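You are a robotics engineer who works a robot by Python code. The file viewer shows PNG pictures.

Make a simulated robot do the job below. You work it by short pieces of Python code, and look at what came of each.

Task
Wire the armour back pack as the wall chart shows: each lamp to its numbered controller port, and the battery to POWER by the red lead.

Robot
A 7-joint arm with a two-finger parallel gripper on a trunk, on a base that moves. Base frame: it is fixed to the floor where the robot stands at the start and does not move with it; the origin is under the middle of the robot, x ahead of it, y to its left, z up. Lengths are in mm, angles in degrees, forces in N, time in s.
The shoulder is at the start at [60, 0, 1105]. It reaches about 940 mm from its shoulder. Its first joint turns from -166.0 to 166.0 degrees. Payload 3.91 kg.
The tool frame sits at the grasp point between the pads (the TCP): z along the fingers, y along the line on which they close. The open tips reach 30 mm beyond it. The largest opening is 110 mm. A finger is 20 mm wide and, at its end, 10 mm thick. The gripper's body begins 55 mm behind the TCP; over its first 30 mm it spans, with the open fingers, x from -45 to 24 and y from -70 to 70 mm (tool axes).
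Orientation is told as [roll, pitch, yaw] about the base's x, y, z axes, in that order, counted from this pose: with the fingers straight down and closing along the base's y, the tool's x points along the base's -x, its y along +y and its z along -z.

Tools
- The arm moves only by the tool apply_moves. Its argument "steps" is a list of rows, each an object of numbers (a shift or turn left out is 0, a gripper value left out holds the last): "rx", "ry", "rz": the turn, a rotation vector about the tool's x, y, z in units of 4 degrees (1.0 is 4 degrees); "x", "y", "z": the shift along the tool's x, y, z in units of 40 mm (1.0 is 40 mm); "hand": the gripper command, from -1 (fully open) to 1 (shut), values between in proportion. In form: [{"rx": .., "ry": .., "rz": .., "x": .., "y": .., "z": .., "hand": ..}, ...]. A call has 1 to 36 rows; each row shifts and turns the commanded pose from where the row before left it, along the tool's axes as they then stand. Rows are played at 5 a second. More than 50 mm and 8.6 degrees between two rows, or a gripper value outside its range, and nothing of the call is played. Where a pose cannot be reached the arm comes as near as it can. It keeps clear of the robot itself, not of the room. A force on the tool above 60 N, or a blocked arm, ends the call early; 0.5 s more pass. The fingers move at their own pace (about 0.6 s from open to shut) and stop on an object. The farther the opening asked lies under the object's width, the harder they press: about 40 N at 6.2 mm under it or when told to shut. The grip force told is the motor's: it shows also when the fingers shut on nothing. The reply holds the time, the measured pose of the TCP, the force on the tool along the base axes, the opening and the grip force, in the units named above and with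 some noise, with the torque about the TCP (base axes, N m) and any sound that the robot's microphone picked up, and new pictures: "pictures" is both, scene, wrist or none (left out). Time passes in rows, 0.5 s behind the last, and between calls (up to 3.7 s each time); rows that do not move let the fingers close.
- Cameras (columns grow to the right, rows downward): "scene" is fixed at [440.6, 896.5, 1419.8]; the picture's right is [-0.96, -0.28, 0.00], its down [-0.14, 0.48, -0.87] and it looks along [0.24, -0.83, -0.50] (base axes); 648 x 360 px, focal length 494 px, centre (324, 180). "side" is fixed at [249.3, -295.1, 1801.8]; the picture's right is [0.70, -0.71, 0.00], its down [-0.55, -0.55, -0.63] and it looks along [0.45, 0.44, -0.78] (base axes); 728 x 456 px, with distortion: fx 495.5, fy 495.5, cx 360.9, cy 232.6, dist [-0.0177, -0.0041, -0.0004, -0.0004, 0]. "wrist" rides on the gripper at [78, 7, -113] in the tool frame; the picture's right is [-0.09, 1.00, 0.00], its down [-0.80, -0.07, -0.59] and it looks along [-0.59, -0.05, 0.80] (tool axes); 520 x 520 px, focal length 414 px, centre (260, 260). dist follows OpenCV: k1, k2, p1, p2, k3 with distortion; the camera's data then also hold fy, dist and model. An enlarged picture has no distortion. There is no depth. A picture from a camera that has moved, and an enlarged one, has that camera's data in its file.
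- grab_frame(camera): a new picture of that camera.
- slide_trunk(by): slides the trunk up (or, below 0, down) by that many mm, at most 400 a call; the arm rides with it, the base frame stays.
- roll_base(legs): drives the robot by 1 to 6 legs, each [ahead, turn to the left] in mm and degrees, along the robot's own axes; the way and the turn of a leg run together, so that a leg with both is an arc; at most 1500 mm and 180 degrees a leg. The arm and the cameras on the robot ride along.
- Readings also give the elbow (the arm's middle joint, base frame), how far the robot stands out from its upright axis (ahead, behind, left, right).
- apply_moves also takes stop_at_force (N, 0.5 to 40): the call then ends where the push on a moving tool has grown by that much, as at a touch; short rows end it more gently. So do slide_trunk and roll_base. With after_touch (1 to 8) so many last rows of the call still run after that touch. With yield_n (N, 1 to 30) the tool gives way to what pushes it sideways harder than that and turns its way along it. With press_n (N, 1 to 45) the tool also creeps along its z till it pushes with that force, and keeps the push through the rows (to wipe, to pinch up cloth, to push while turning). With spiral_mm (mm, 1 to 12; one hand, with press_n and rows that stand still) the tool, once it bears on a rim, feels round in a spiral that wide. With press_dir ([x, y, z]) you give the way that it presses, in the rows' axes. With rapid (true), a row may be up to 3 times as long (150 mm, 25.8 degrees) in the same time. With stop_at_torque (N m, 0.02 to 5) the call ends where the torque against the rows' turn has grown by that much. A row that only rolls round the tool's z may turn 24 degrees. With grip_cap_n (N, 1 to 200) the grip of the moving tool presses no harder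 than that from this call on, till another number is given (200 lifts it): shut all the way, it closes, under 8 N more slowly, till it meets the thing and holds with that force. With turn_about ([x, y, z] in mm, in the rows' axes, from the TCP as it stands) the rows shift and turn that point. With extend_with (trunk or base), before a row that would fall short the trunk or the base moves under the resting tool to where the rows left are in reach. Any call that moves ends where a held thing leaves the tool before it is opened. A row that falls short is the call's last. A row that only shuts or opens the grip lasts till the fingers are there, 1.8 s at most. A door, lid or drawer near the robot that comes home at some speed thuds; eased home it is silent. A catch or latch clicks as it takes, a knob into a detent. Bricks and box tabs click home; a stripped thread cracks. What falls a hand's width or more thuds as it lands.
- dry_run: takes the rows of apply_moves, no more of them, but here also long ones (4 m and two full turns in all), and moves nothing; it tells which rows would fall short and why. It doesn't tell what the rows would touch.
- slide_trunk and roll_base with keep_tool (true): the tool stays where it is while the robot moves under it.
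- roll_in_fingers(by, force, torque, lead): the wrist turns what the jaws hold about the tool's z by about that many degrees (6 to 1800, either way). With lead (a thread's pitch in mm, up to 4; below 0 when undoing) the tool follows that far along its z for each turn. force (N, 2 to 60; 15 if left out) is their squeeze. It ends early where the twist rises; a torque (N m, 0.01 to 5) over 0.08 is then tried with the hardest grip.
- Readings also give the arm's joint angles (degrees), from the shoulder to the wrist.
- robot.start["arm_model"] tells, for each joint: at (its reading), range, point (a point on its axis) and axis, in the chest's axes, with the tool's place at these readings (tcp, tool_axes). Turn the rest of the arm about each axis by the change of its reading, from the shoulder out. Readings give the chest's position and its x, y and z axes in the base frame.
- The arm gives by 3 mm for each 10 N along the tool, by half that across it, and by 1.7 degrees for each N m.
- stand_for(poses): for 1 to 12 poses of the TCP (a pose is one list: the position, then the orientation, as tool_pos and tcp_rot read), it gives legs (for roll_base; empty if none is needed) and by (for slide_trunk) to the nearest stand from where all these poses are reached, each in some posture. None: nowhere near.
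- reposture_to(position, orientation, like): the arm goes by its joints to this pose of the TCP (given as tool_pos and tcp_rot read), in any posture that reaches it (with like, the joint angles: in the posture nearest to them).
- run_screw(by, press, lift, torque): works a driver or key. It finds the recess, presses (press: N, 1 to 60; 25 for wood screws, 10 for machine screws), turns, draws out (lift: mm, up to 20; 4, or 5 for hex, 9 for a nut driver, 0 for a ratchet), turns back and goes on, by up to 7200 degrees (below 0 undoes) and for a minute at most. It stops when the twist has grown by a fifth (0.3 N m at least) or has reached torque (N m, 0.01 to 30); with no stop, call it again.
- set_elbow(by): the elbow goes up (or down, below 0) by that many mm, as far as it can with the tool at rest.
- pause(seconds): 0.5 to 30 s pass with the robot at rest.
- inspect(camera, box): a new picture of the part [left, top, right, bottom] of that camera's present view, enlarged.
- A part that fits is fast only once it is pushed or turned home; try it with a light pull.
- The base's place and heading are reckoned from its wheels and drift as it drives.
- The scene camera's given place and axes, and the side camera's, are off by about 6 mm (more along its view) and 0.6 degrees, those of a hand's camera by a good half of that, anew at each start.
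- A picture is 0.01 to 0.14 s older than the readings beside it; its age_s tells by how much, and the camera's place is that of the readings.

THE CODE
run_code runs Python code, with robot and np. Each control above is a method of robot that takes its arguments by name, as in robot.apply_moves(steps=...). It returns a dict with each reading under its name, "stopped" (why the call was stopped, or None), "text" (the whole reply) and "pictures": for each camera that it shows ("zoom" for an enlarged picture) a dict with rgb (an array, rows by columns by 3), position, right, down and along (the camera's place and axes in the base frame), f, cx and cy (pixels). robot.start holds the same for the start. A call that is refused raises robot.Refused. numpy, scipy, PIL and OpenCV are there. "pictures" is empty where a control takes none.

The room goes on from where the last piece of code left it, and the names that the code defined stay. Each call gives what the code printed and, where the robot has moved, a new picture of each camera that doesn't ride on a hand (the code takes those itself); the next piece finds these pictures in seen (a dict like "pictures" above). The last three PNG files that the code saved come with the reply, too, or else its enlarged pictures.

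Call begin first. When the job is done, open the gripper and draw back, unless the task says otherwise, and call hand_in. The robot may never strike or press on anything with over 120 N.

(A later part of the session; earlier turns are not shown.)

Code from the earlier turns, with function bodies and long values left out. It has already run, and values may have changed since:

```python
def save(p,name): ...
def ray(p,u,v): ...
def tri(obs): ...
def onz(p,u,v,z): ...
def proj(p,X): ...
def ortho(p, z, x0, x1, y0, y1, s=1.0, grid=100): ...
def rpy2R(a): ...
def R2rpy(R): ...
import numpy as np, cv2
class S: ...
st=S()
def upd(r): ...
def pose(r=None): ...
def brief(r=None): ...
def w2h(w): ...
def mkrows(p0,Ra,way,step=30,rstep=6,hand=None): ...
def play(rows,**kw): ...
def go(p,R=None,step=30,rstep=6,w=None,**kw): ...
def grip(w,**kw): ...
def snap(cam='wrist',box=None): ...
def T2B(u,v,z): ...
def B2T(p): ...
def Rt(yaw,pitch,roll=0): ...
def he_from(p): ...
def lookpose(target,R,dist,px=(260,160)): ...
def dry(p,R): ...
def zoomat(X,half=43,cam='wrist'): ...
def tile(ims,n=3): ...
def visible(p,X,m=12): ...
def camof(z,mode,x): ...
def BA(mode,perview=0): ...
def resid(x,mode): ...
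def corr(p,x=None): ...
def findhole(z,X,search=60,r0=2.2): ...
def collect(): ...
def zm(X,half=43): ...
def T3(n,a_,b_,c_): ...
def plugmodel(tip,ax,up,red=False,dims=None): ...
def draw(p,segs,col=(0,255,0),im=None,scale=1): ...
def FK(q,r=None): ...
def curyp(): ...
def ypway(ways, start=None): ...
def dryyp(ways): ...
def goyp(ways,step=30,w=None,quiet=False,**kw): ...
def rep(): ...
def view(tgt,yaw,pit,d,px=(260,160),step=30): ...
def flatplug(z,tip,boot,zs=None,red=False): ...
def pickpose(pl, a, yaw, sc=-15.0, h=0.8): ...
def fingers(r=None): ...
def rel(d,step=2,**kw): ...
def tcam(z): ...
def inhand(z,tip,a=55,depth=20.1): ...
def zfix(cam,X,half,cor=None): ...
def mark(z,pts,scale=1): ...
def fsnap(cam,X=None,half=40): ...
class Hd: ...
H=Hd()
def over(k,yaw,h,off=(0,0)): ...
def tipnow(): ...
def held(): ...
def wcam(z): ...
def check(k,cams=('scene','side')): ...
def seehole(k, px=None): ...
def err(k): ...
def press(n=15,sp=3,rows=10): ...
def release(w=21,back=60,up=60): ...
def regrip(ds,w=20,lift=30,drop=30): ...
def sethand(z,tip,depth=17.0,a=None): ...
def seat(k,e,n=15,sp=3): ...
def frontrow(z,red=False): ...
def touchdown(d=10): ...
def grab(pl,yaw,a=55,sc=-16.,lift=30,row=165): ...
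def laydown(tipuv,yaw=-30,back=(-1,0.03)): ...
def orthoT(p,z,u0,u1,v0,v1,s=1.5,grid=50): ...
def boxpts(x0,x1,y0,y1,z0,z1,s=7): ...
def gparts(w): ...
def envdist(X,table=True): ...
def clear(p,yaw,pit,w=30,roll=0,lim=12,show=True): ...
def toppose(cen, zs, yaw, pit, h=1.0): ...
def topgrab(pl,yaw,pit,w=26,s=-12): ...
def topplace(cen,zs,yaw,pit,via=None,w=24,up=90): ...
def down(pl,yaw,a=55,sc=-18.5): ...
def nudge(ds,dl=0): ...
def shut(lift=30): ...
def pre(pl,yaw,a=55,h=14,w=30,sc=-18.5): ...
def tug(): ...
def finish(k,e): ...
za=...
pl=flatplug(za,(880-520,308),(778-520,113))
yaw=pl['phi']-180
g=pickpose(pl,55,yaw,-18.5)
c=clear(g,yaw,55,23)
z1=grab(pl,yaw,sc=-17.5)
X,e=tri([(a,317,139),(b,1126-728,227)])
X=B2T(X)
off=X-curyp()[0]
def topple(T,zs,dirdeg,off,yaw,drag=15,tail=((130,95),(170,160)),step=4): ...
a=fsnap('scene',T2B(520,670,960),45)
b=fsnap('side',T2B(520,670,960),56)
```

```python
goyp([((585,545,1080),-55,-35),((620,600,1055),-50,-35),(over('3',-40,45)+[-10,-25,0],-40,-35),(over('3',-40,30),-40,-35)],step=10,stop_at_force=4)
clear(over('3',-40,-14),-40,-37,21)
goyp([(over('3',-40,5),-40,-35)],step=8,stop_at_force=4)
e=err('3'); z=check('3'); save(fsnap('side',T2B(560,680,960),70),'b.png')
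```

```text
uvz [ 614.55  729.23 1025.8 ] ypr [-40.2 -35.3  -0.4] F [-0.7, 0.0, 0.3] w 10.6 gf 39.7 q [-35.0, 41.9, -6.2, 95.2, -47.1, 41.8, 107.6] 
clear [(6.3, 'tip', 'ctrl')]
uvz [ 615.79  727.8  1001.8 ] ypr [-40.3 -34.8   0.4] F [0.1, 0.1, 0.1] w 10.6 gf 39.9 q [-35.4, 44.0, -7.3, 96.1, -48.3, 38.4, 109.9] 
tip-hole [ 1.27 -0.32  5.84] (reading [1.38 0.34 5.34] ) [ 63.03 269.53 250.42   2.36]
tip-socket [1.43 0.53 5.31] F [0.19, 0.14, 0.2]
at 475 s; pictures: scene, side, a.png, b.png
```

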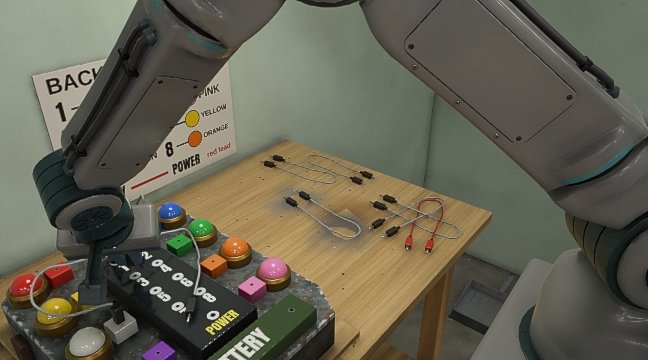

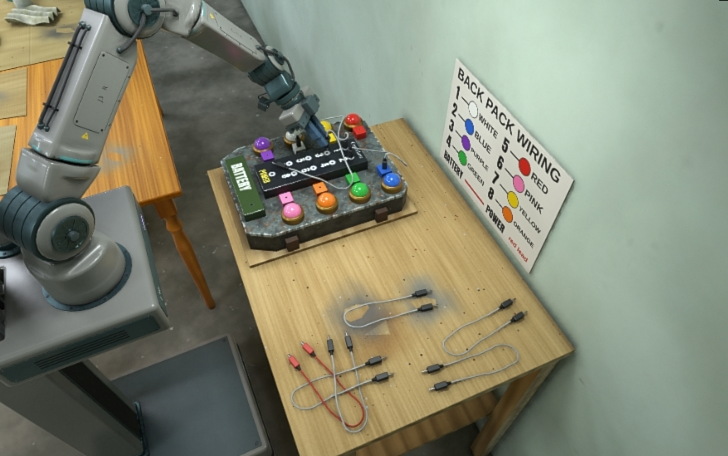

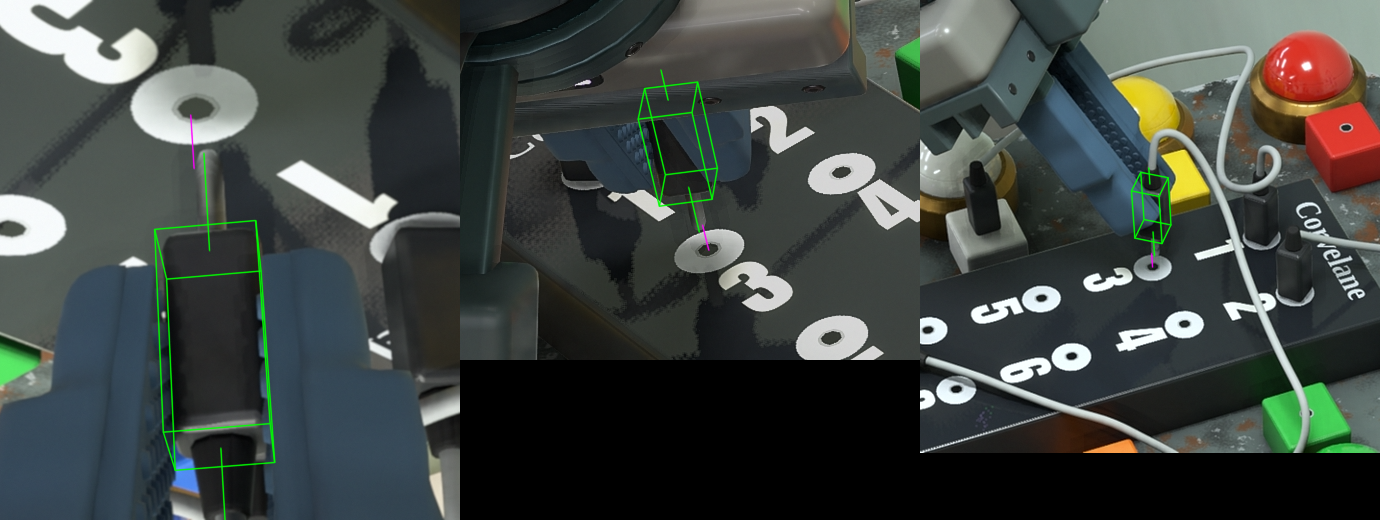

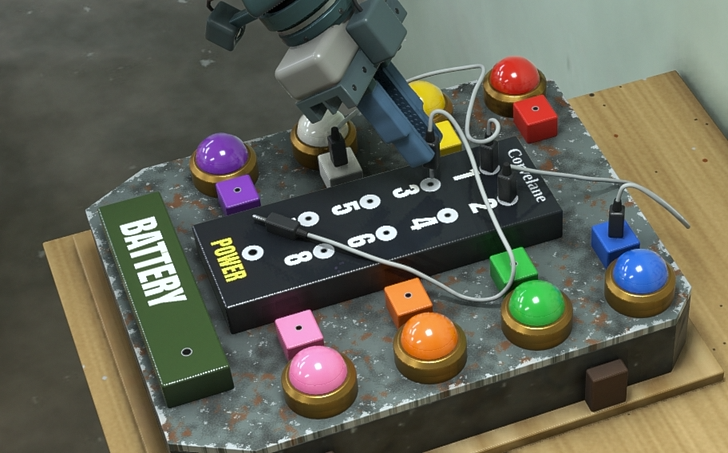

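```python
if finish('3',e):
    grip(40)
    a=view((500,715,952),-50,15,250); za=zm(T2B(500,715,952),70); tile([a,za],2).save('a.png')
```

```text
tip-hole [-0.22  0.32  3.04] (reading [0.14 0.76 3.01] ) [ 58.04 268.64 256.03   2.34]
uvz [612.58 729.29 981.7 ] ypr [-40.1 -37.5   0.1] F [-0.77, -0.08, 5.85] w 10.6 gf 40.3 q [-39.0, 46.8, -10.7, 96.6, -51.1, 36.9, 115.2] STOP:stopped in row 10: it sank and bears again, or is held from two sides; the commanded pose is now the measured one
    ['the tool went since the first touch: [-0.6, 2.0, -10.0]', 'heard: snap', 'stopped in row 10: it sank and bears again, or is held from two sides; the commanded pose is now the measured one']
depth [ -0.37  -0.19 -13.75] F [-0.99, 1.42, 2.85] SNAP
tug: F [-1.36, 2.06, -3.04] rose -0.10
uvz [ 583.25  752.06 1089.8 ] ypr [-39.9 -37.6   0. ] F [0.5, -0.6, 0.6] w 20.7 gf 0.1 q [-41.0, 34.5, -8.0, 97.6, -45.4, 47.7, 107.0]
at 490 s; pictures: scene, side, a.png
```

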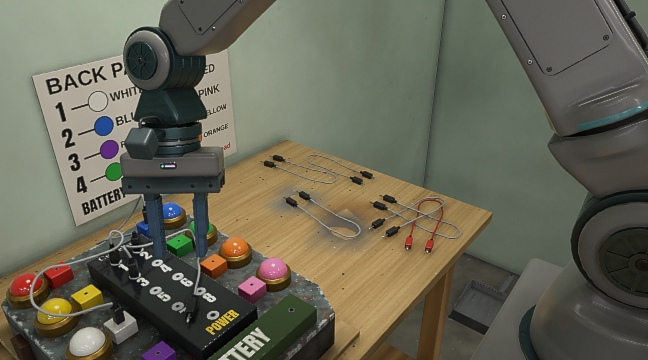

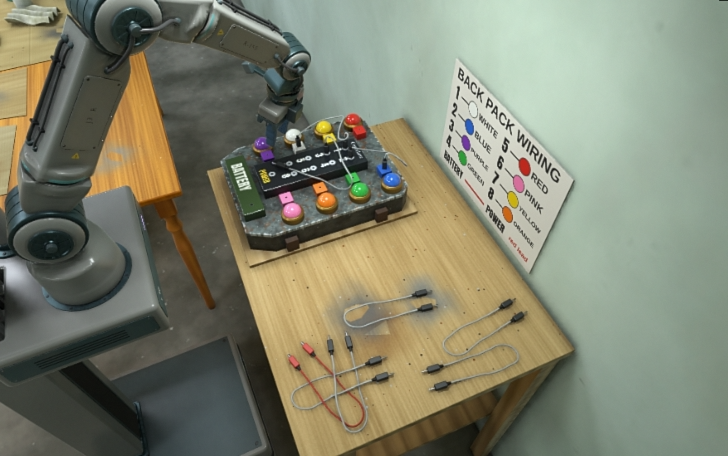

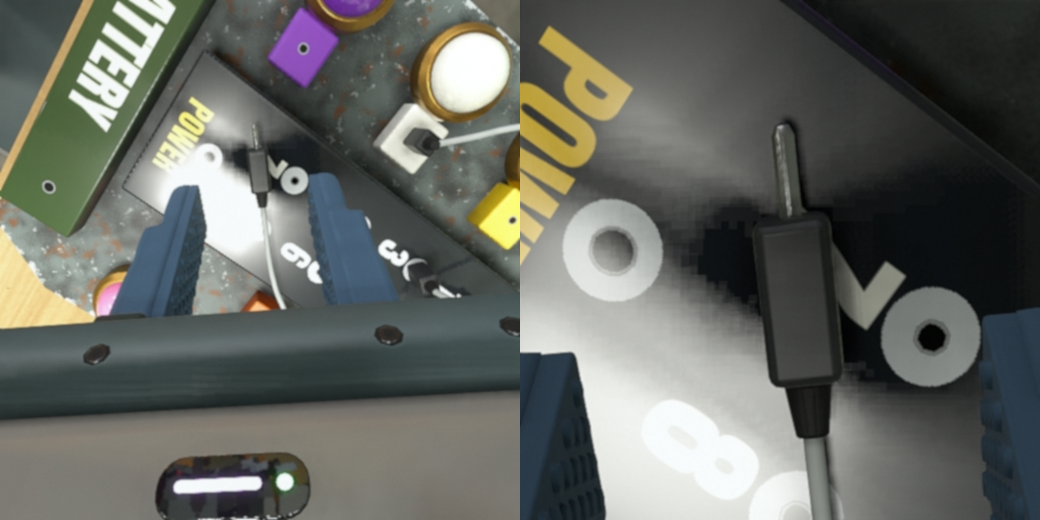

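```python
pl=flatplug(za,(782-520,122),(814-520,437),zs=946.2)
yaw=pl['phi']-180; z=pre(pl,yaw,w=26); z0=down(pl,yaw)
```

```text
front [497.88 721.3  952.2 ] phi 130.6 len 49.3
clear [(1.0, 'tip', 'ctrl')]
uvz [522.55 692.91 985.9 ] ypr [-49.8  54.8  -0.5] F [-0.2, -0.2, -0.4] w 25.8 gf 0.1 q [13.9, 57.5, 26.7, 88.0, 23.0, 72.3, 44.4] 
touch [-1.88 -0.31 -1.2 ]
at 498 s; pictures: scene, side, b.png, a.png
```

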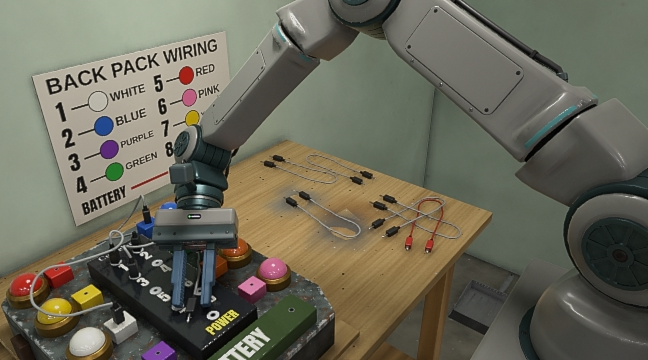

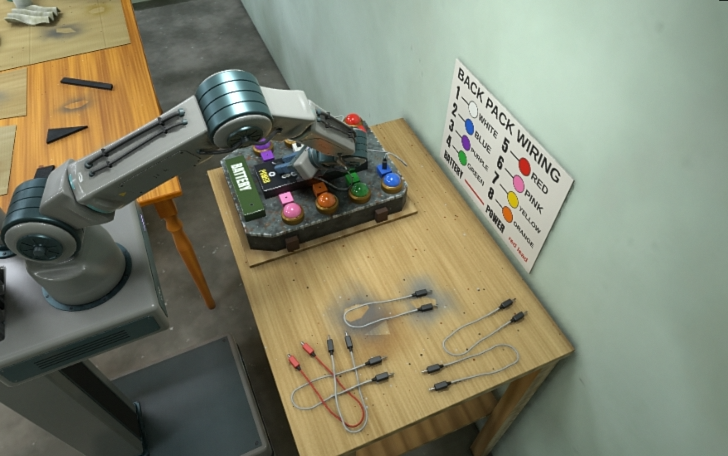

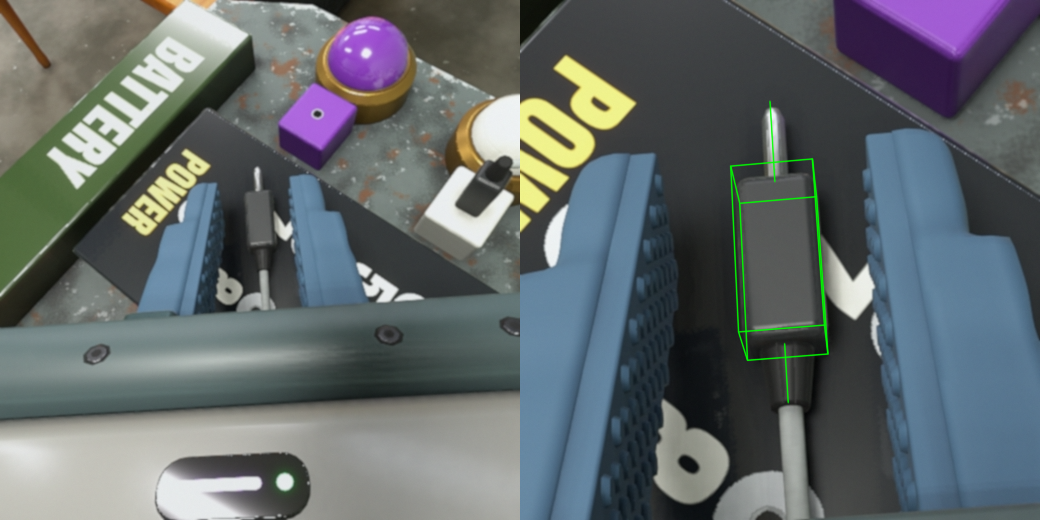

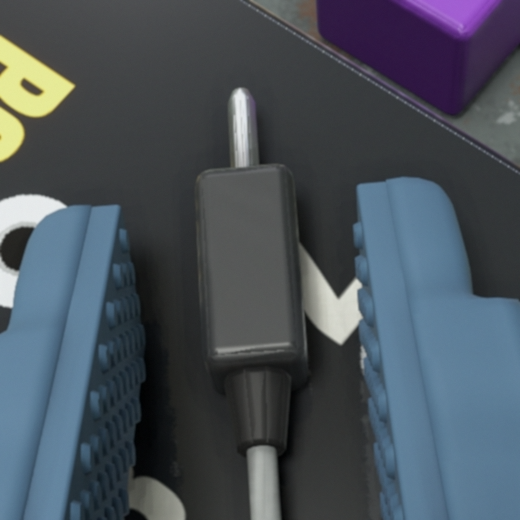

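```python
z1=shut(); sethand(z1,(234,87))
W=[((520,700,1090),-40,20),((520,760,1190),0,-35),((570,900,1120),5,-35),((590,975,1050),10,-35)]
r=goyp(W,step=12,stop_at_force=4); b1=fsnap('side',T2B(600,800,980),80)
if not r['stopped']:
    goyp([((520,930,1030),0,-35),((470,860,1035),0,-35),(over('purple',0,40),0,-35)],step=12,stop_at_force=4); goyp([(over('purple',0,5),0,-35)],step=8,stop_at_force=4)
    e=err('purple'); z=check('purple'); tile([b1,fsnap('side',T2B(600,780,980),80)],2).save('b.png')
```

```text
uvz [ 523.25  693.84 1000.7 ] ypr [-49.1  55.2   0.3] F [-0.4, -0.04, -0.03] w 10.5 gf 40.0 q [14.2, 56.1, 27.0, 88.3, 23.7, 73.4, 44.5] 
H.t [14.89 -0.51 50.9 ]
uvz [ 588.61  972.48 1051.9 ] ypr [ 10.1 -34.8   0.1] F [-0.8, -0.1, -1.1] w 10.5 gf 40.1 q [-37.2, 46.6, 12.9, 81.5, -55.6, 34.8, 76.7] 
uvz [ 470.9   781.43 1026.3 ] ypr [ -0.1 -35.1   0.1] F [0.5, -0.4, -0.2] w 10.5 gf 39.5 q [-47.9, 26.2, -8.4, 127.0, -90.4, 19.0, 128.2] 
uvz [469.21 779.76 993.7 ] ypr [ -0.  -35.1   0. ] F [0.9, 0.5, 0.6] w 10.5 gf 39.8 q [-46.5, 31.0, -6.9, 127.2, -104.4, 19.9, 143.1] 
tip-hole [-1.07  1.    6.05] (reading [-1.78 -0.29  5.17] ) [ 77.05 242.57 241.85   2.34]
tip-socket [-1.78 -0.29  5.27] F [-0.09, -0.17, -0.4]
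at 534 s; pictures: scene, side, a.png, b.png
```

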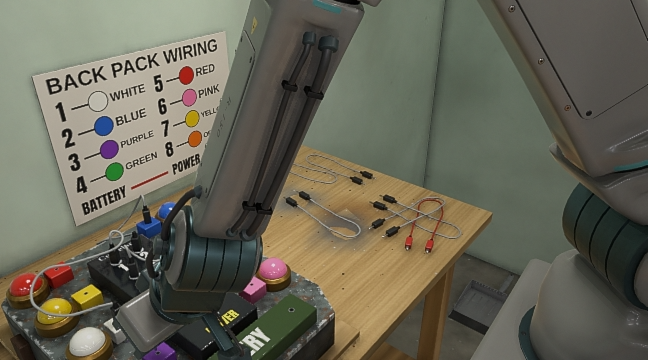

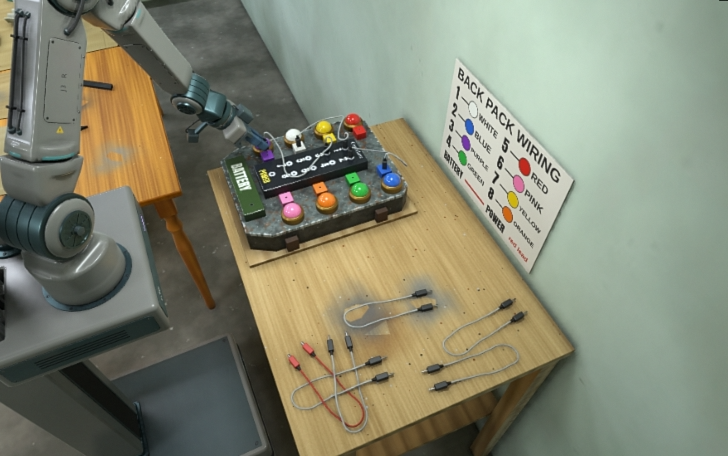

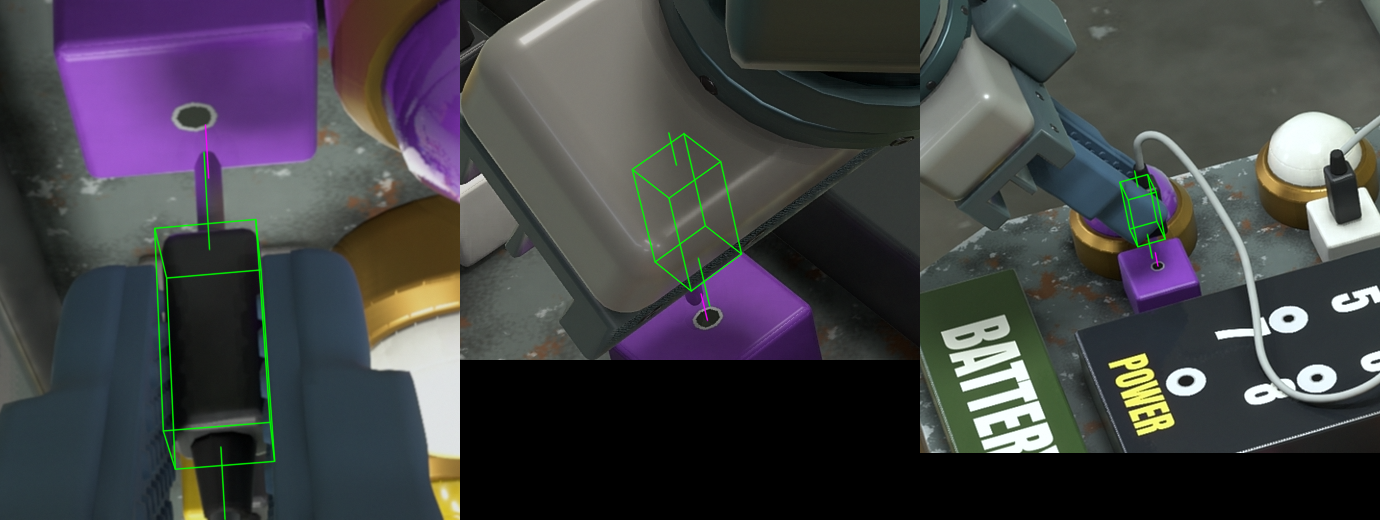

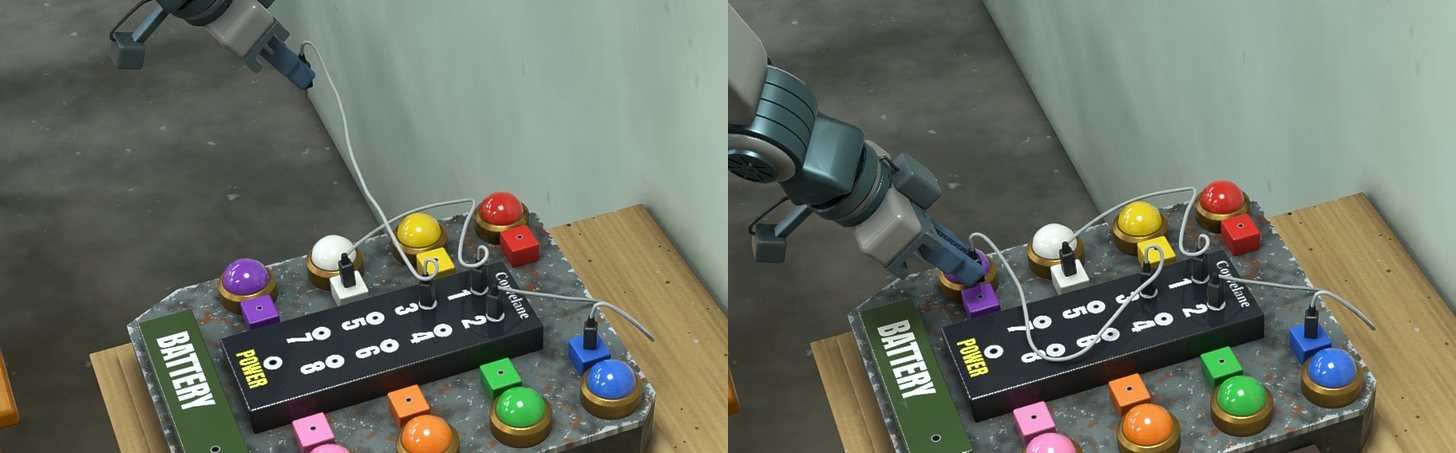

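```python
W=[((470,785,1060),10,-35),((540,890,1070),60,-35),((600,965,1030),90,-35)]
print(dryyp(W+[((540,955,1005),110,-35),((490,890,1030),110,-35),(over('purple',100,40),100,-35)]))
r=goyp(W,step=12,stop_at_force=4); b1=fsnap('side',T2B(600,800,980),80)
if not r['stopped']:
    goyp([((540,955,1005),110,-35),((490,890,1030),110,-35),(over('purple',100,40),100,-35)],step=10,stop_at_force=4); goyp([(over('purple',100,5),100,-35)],step=8,stop_at_force=4)
    clear(over('purple',100,-14),100,-37,21)
    e=err('purple'); z=check('purple'); tile([b1,fsnap('side',T2B(600,780,980),80)],2).save('b.png')
```

```text
every row is in reach
uvz [ 602.32  967.51 1028.4 ] ypr [ 90.  -34.6  -0.1] F [0.1, -1.7, 0.0] w 10.5 gf 39.7 q [2.1, 74.9, 72.6, 71.6, -51.9, 48.1, -32.2] 
uvz [ 490.49  762.12 1028.6 ] ypr [ 99.9 -35.3   0.3] F [0.4, -0.1, -0.6] w 10.5 gf 39.9 q [37.3, 69.9, 79.3, 112.1, -51.0, 44.0, -41.4] 
uvz [491.27 762.33 995.2 ] ypr [100.1 -34.7   0.1] F [-0.1, 0.0, 0.3] w 10.5 gf 39.6 q [36.1, 72.0, 75.8, 112.2, -54.4, 41.4, -41.1] 
clear [(6.5, 'tip', 'block')]
tip-hole [-1.21 -0.52  7.76] (reading [ 0.53 -1.13  6.69] ) [ 79.86 236.18 239.41   2.43]
tip-socket [ 0.53 -1.13  6.69] F [-0.45, -0.03, -0.21]
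at 561 s; pictures: scene, side, a.png, b.png
```

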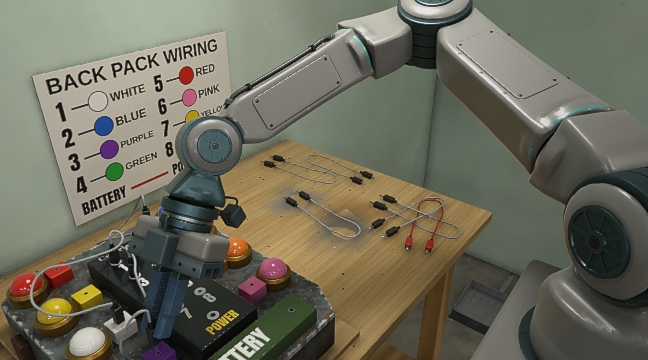

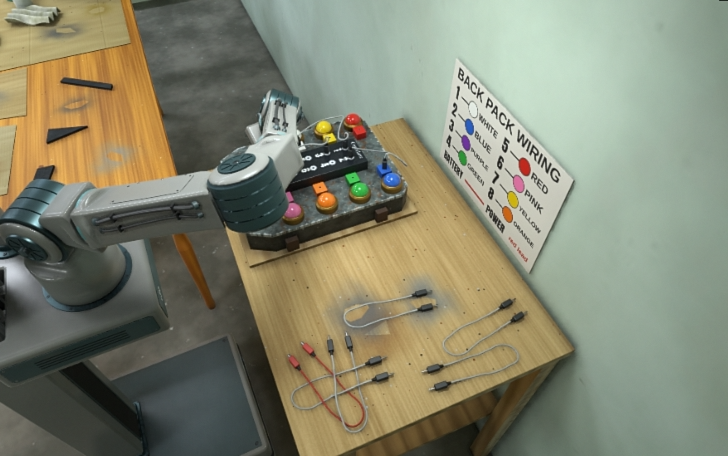

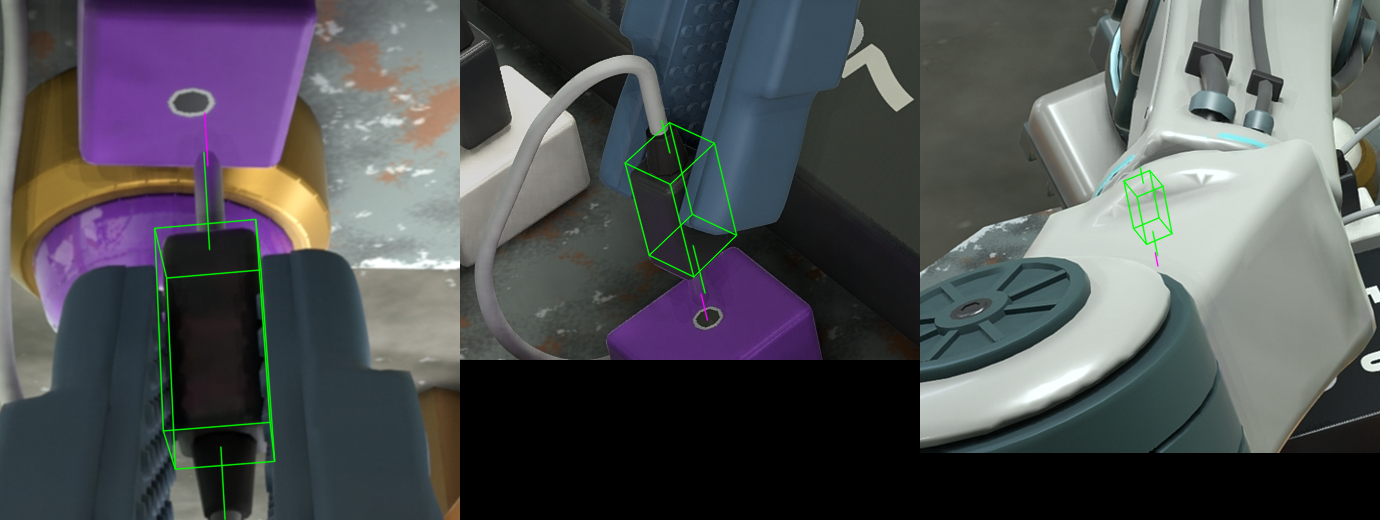

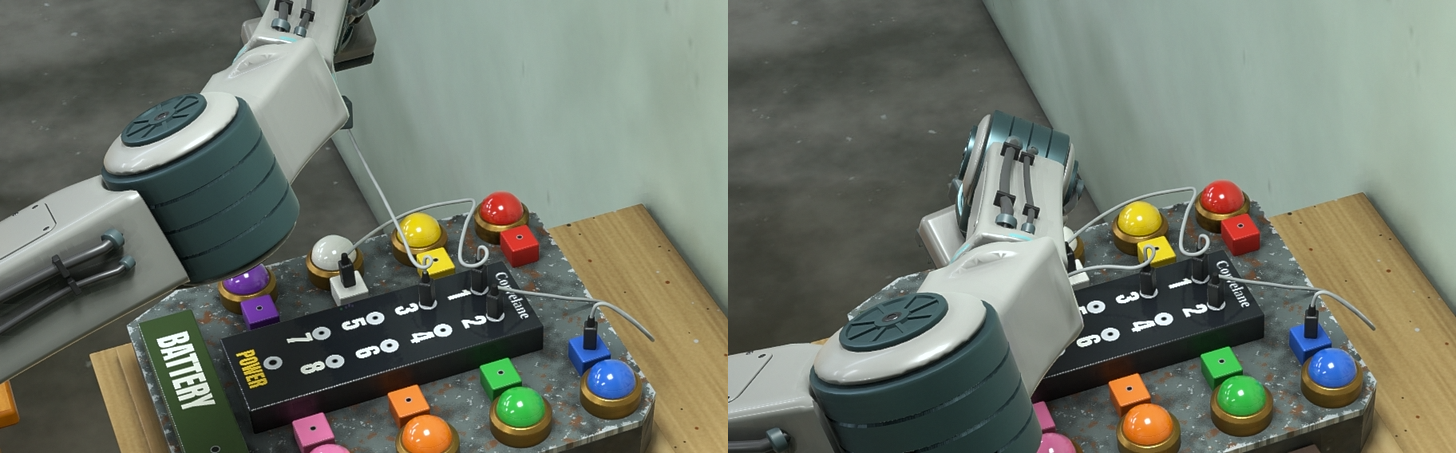

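```python
if finish('purple',e):
    grip(80)
    a=view((570,740,945),0,10,330)
    goyp([((600,450,1100),0,0)],quiet=True)
    tile([a,fsnap('side',T2B(600,740,960),70)],2).save('a.png')
    b=view((640,320,845),0,10,330); zb=zm(T2B(700,320,845),70); tile([b,zb],2).save('b.png')
```

```text
tip-hole [-0.23  0.48  1.52] (reading [ 0.28 -0.26  0.39] ) [ 82.52 249.97 241.3    2.12]
uvz [493.48 760.64 973.8 ] ypr [100.  -35.7   0.5] F [-0.7, -1.17, 6.86] w 10.5 gf 39.9 q [35.9, 74.1, 73.8, 111.5, -54.9, 40.1, -43.0] STOP:stopped in row 10: it sank and bears again, or is held from two sides; the commanded pose is now the measured one
    ['the tool went since the first touch: [0.2, -3.1, -13.6]', 'heard: snap', 'stopped in row 10: it sank and bears again, or is held from two sides; the commanded pose is now the measured one']
depth [  2.26  -1.7  -14.48] F [-2.24, -0.53, 0.12] SNAP
tug: F [-2.1, -0.76, -2.0] rose -0.00
uvz [ 499.89  726.31 1082.9 ] ypr [100.3 -35.8  -0.1] F [-0.1, 0.3, 0.6] w 20.6 gf 0.1 q [43.5, 67.8, 86.1, 110.4, -44.7, 51.4, -46.3]
at 585 s; pictures: scene, side, a.png, b.png
```

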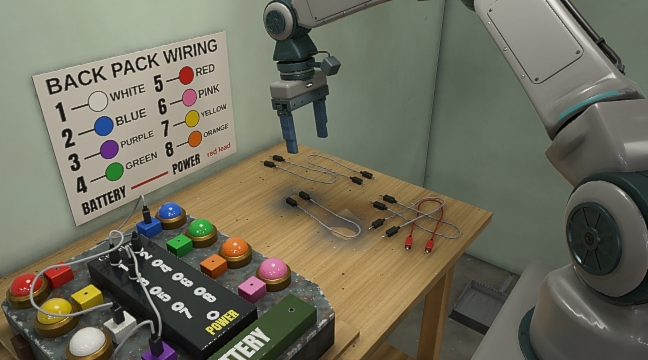

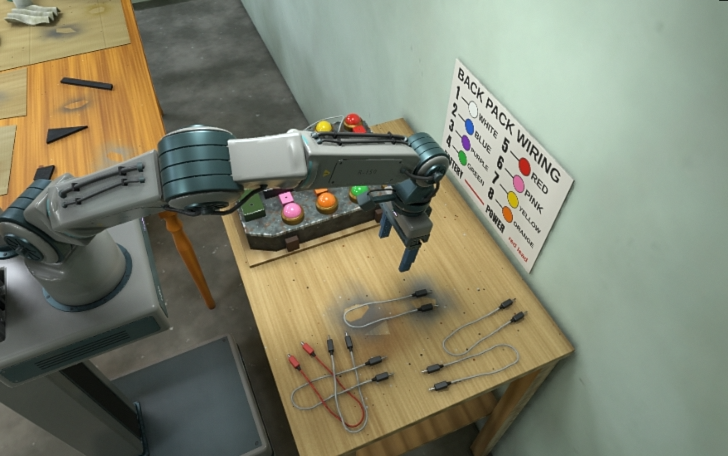

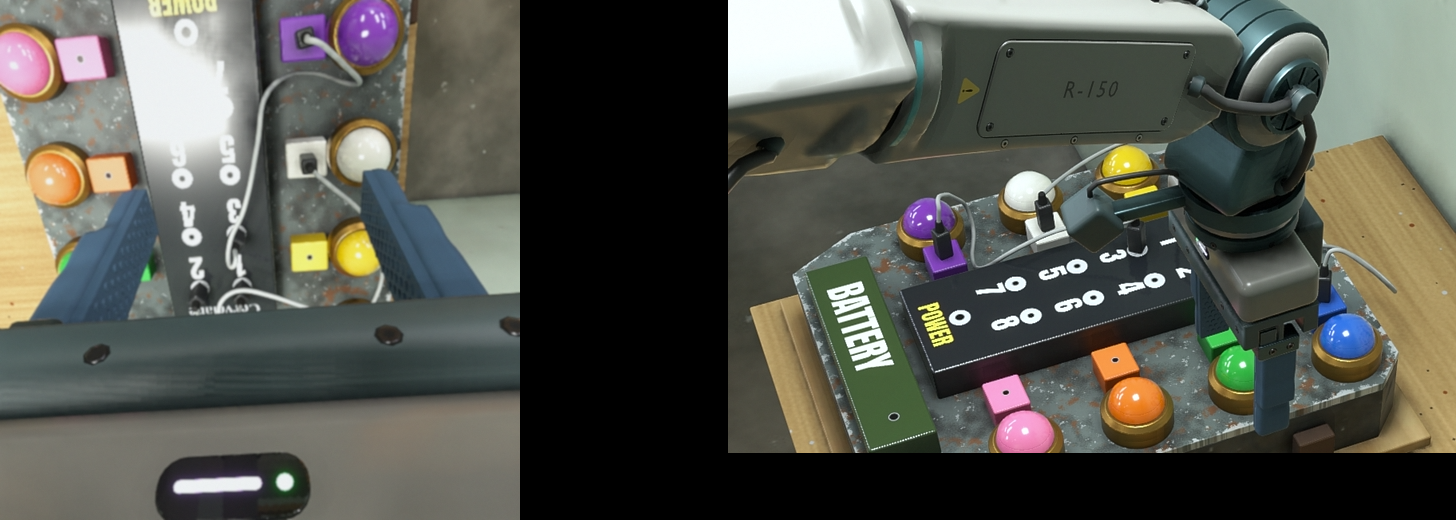

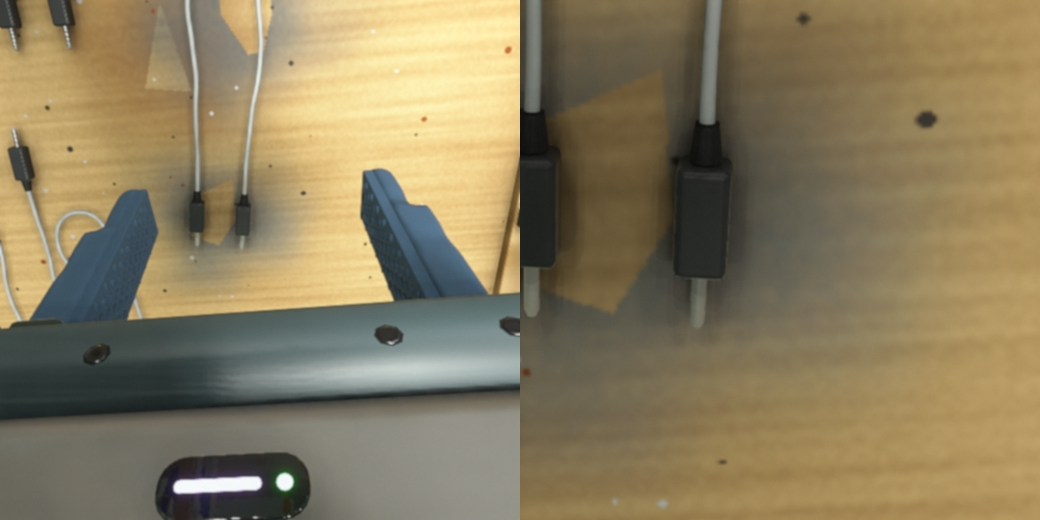

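```python
pl=flatplug(zb,(697-520,327),(708-520,122))
yaw=pl['phi']+180; g=pickpose(pl,55,yaw,-18)
for y in (yaw,yaw-360): print(y,dryyp([((640,330,1030),y,10),(g+[0,0,70],y,55),(g,y,55)]))
```

```text
front [701.51 301.35 845.  ] phi -9.2 len 49.1
170.81285186469975 every row is in reach
-189.18714813530025 every row is in reach
at 585 s; pictures: scene, side
```

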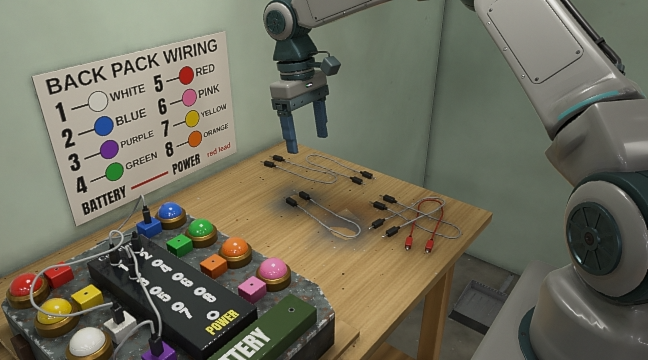

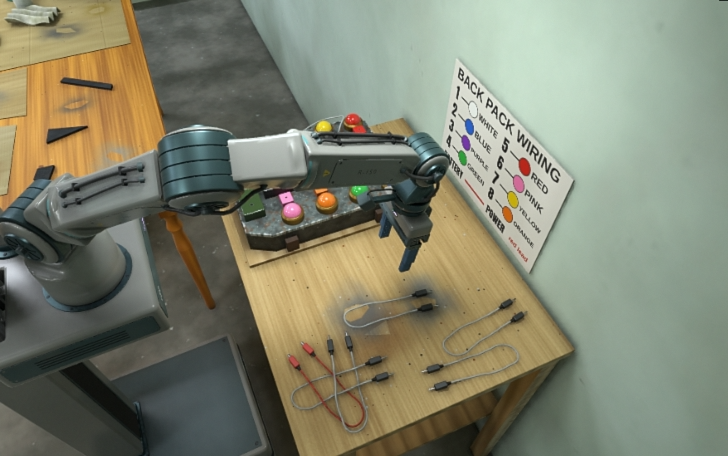

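```python
def armlow():
    P=[B2T(x) for x in FK(st.last['joint angles'])[2]]
    X=np.vstack([np.linspace(P[2],P[3],8),np.linspace(P[3],P[4],4),np.linspace(P[4],P[5],6)])
    d={k:v.min()-65 for k,v in envdist(X).items()}; k=min(d,key=d.get); print('arm clear %.0f'%d[k],k,'elbow',P[3]); return d[k]
def hang(via,yawh=-55,at=(470,720,1360),cam=(500,680,1005)):
    goyp(via+[(at,yawh,-35)],step=12); upd(robot.pause(seconds=4))
    Xg=T2B(*cam); a=fsnap('scene',Xg,45); b=fsnap('side',Xg,56); tile([a,b],2).save('b.png'); return a,b
yaw=yaw-360
goyp([((640,330,1030),yaw,10)],w=28); z=pre(pl,yaw,w=28,sc=-18); armlow()
z1=grab(pl,yaw,sc=-18)
if z1 is not None:
    fr=frontrow(z1); sethand(z1,(234,fr[0]-81))
    a,b=hang([((640,320,1020),yaw,20),((600,350,1200),-110,-10),((540,450,1310),-55,-35)])
```

```text
uvz [ 639.72  329.49 1029.7 ] ypr [-189.2    9.7    0.1] F [-0.3, 0.3, 0.2] w 27.9 gf 0.1 q [17.1, 41.8, -3.8, 87.1, 6.2, 41.7, 166.1] 
clear []
uvz [665.79 306.24 878.2 ] ypr [-188.8   55.2    0.1] F [-0.4, 0.5, 0.5] w 27.9 gf 0.0 q [49.8, 66.7, 32.7, 104.4, -2.4, -35.0, 143.4] 
arm clear 92 table elbow [ 311.36  261.28 1284.41]
touch [ 0.95  0.65 -0.2 ]
front (np.int32(93), np.float64(240.09197896362767), np.int32(359))
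not gripping
at 600 s; pictures: scene, side, b.png, a.png
```

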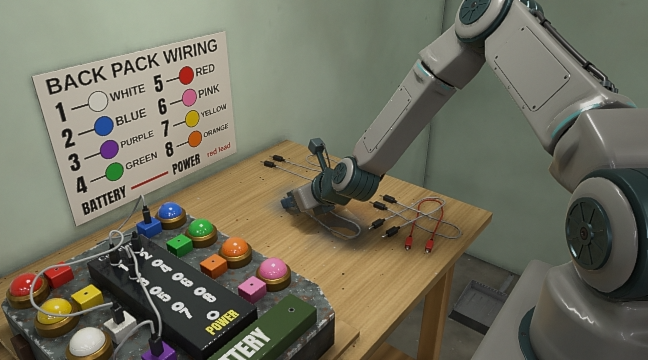

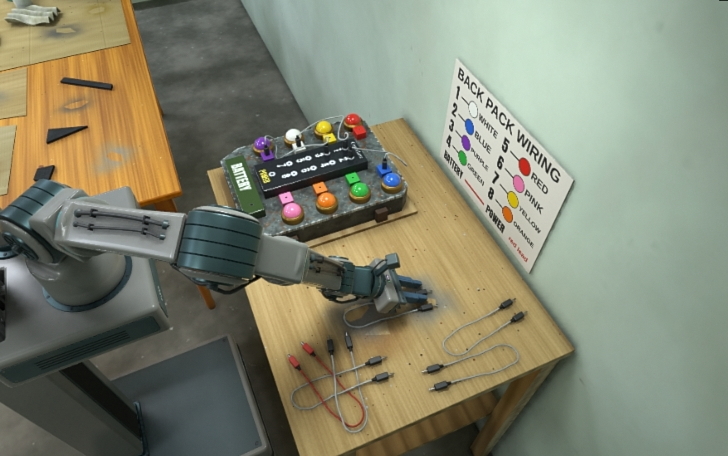

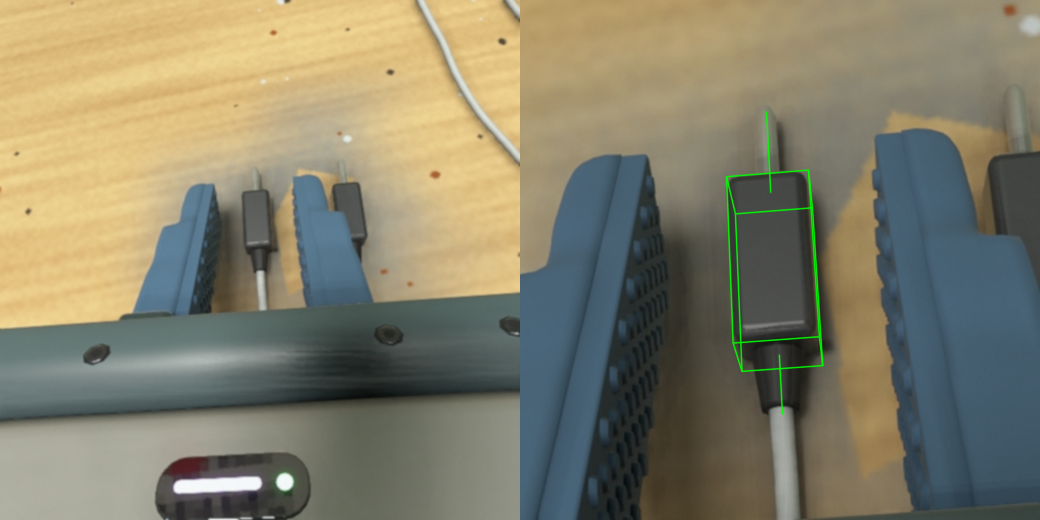

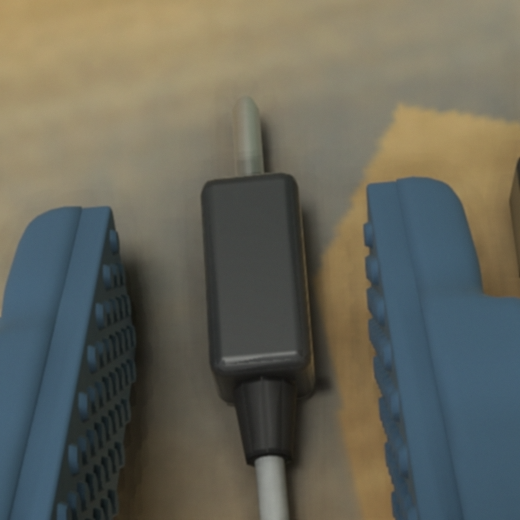

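```python
H.a=55;H.red=False
z1=shut(); sethand(z1,(234,95))
a,b=hang([((640,320,1020),yaw,20),((600,350,1200),-110,-10),((540,450,1310),-55,-35)])
```

```text
uvz [665.59 305.4  894.9 ] ypr [-189.4   55.3    0.1] F [0.12, 0.04, 0.29] w 10.8 gf 39.5 q [50.1, 64.3, 33.4, 105.6, -0.3, -34.4, 142.9] 
H.t [14.22 -0.57 49.95]
uvz [ 472.91  721.19 1362.4 ] ypr [-54.7 -35.   -0.4] F [0.1, 0.9, -0.8] w 10.5 gf 40.3 q [-23.0, 10.9, 20.1, 85.7, -38.2, 90.5, 100.7]
at 626 s; pictures: scene, side, a.png, b.png
```

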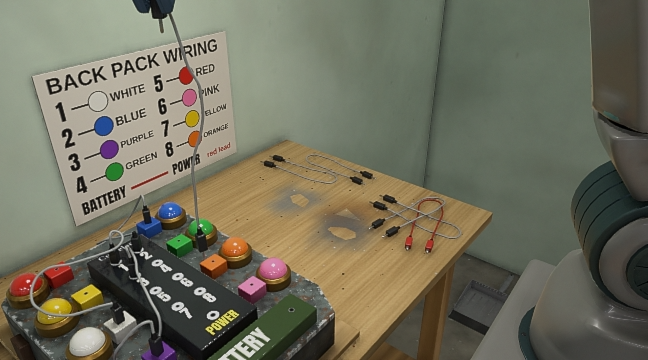

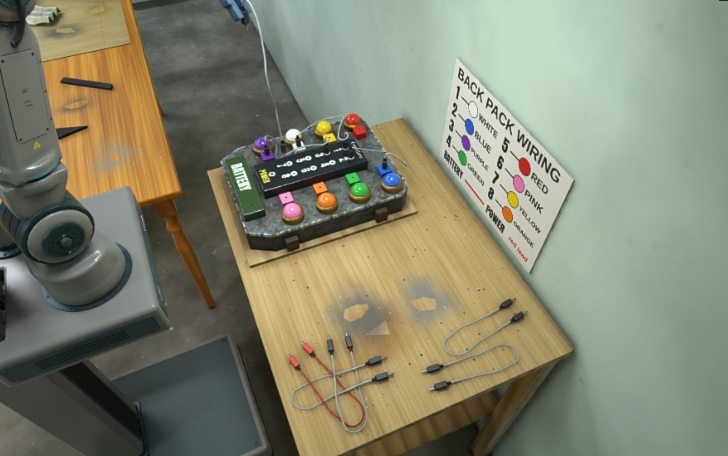

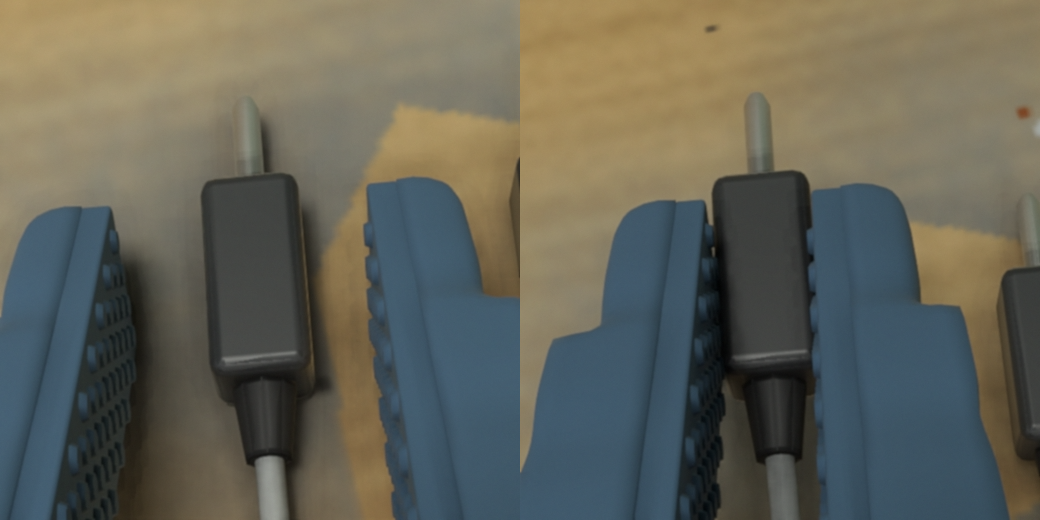

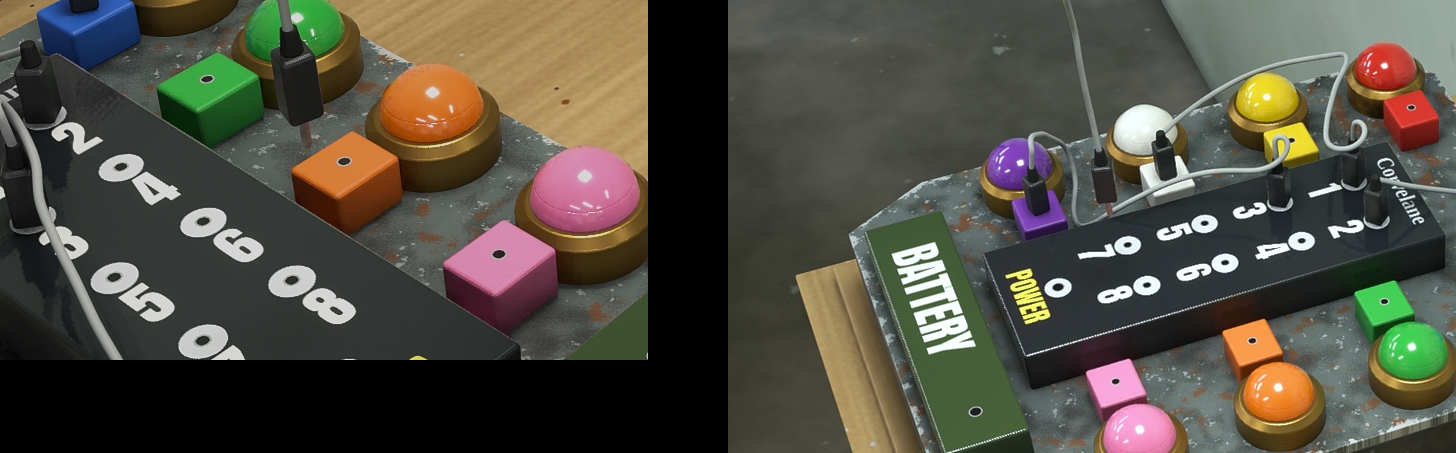

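```python
sethand(z1,(236,92))
X,e=tri([(a,308,149),(b,1110-728,217)]); X=B2T(X); off=X-curyp()[0]; print(X,e,off)
topple((490,712),946.2,-65,off,-55,drag=18)
b1=fsnap('side',T2B(540,670,960),60)
goyp([((570,520,1075),-55,-35),((590,580,1055),-50,-35),(over('5',-40,50)+[5,-40,0],-40,-35),(over('5',-40,30),-40,-35)],step=10,stop_at_force=4)
clear(over('5',-40,-14),-40,-37,21)
goyp([(over('5',-40,5),-40,-35)],step=8,stop_at_force=4)
e=err('5'); z=check('5'); tile([b1,fsnap('side',T2B(540,670,960),60)],2).save('b.png')
```

```text
H.t [14.46 -0.29 50.28]
[ 510.17  676.81 1010.86] [0.06, 0.06] [  37.24  -44.06 -351.64]
uvz [ 532.85  586.89 1137.8 ] ypr [-55.  -34.9   0.1] F [-0.5, 0.4, 0.1] w 10.5 gf 40.3 q [-10.5, 18.2, 12.1, 114.4, -51.0, 51.9, 111.9] 
uvz [ 563.96  725.02 1024.1 ] ypr [-39.9 -35.3  -0.6] F [-1.1, -0.5, 0.2] w 10.5 gf 39.7 q [-23.0, 37.6, 13.5, 105.2, -63.4, 48.4, 122.8] 
clear [(5.7, 'tip', 'ctrl')]
uvz [ 565.02  730.1  1000.2 ] ypr [-39.8 -34.7   0.2] F [-0.7, 0.3, -0.3] w 10.5 gf 39.9 q [-23.9, 40.0, 12.4, 105.2, -65.6, 46.2, 125.7] 
tip-hole [0.85 0.88 5.93] (reading [0.49 1.65 4.84] ) [ 63.42 265.43 237.     2.34]
tip-socket [0.58 1.69 4.84] F [-0.24, -0.1, -0.13]
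at 660 s; pictures: scene, side, a.png, b.png
```

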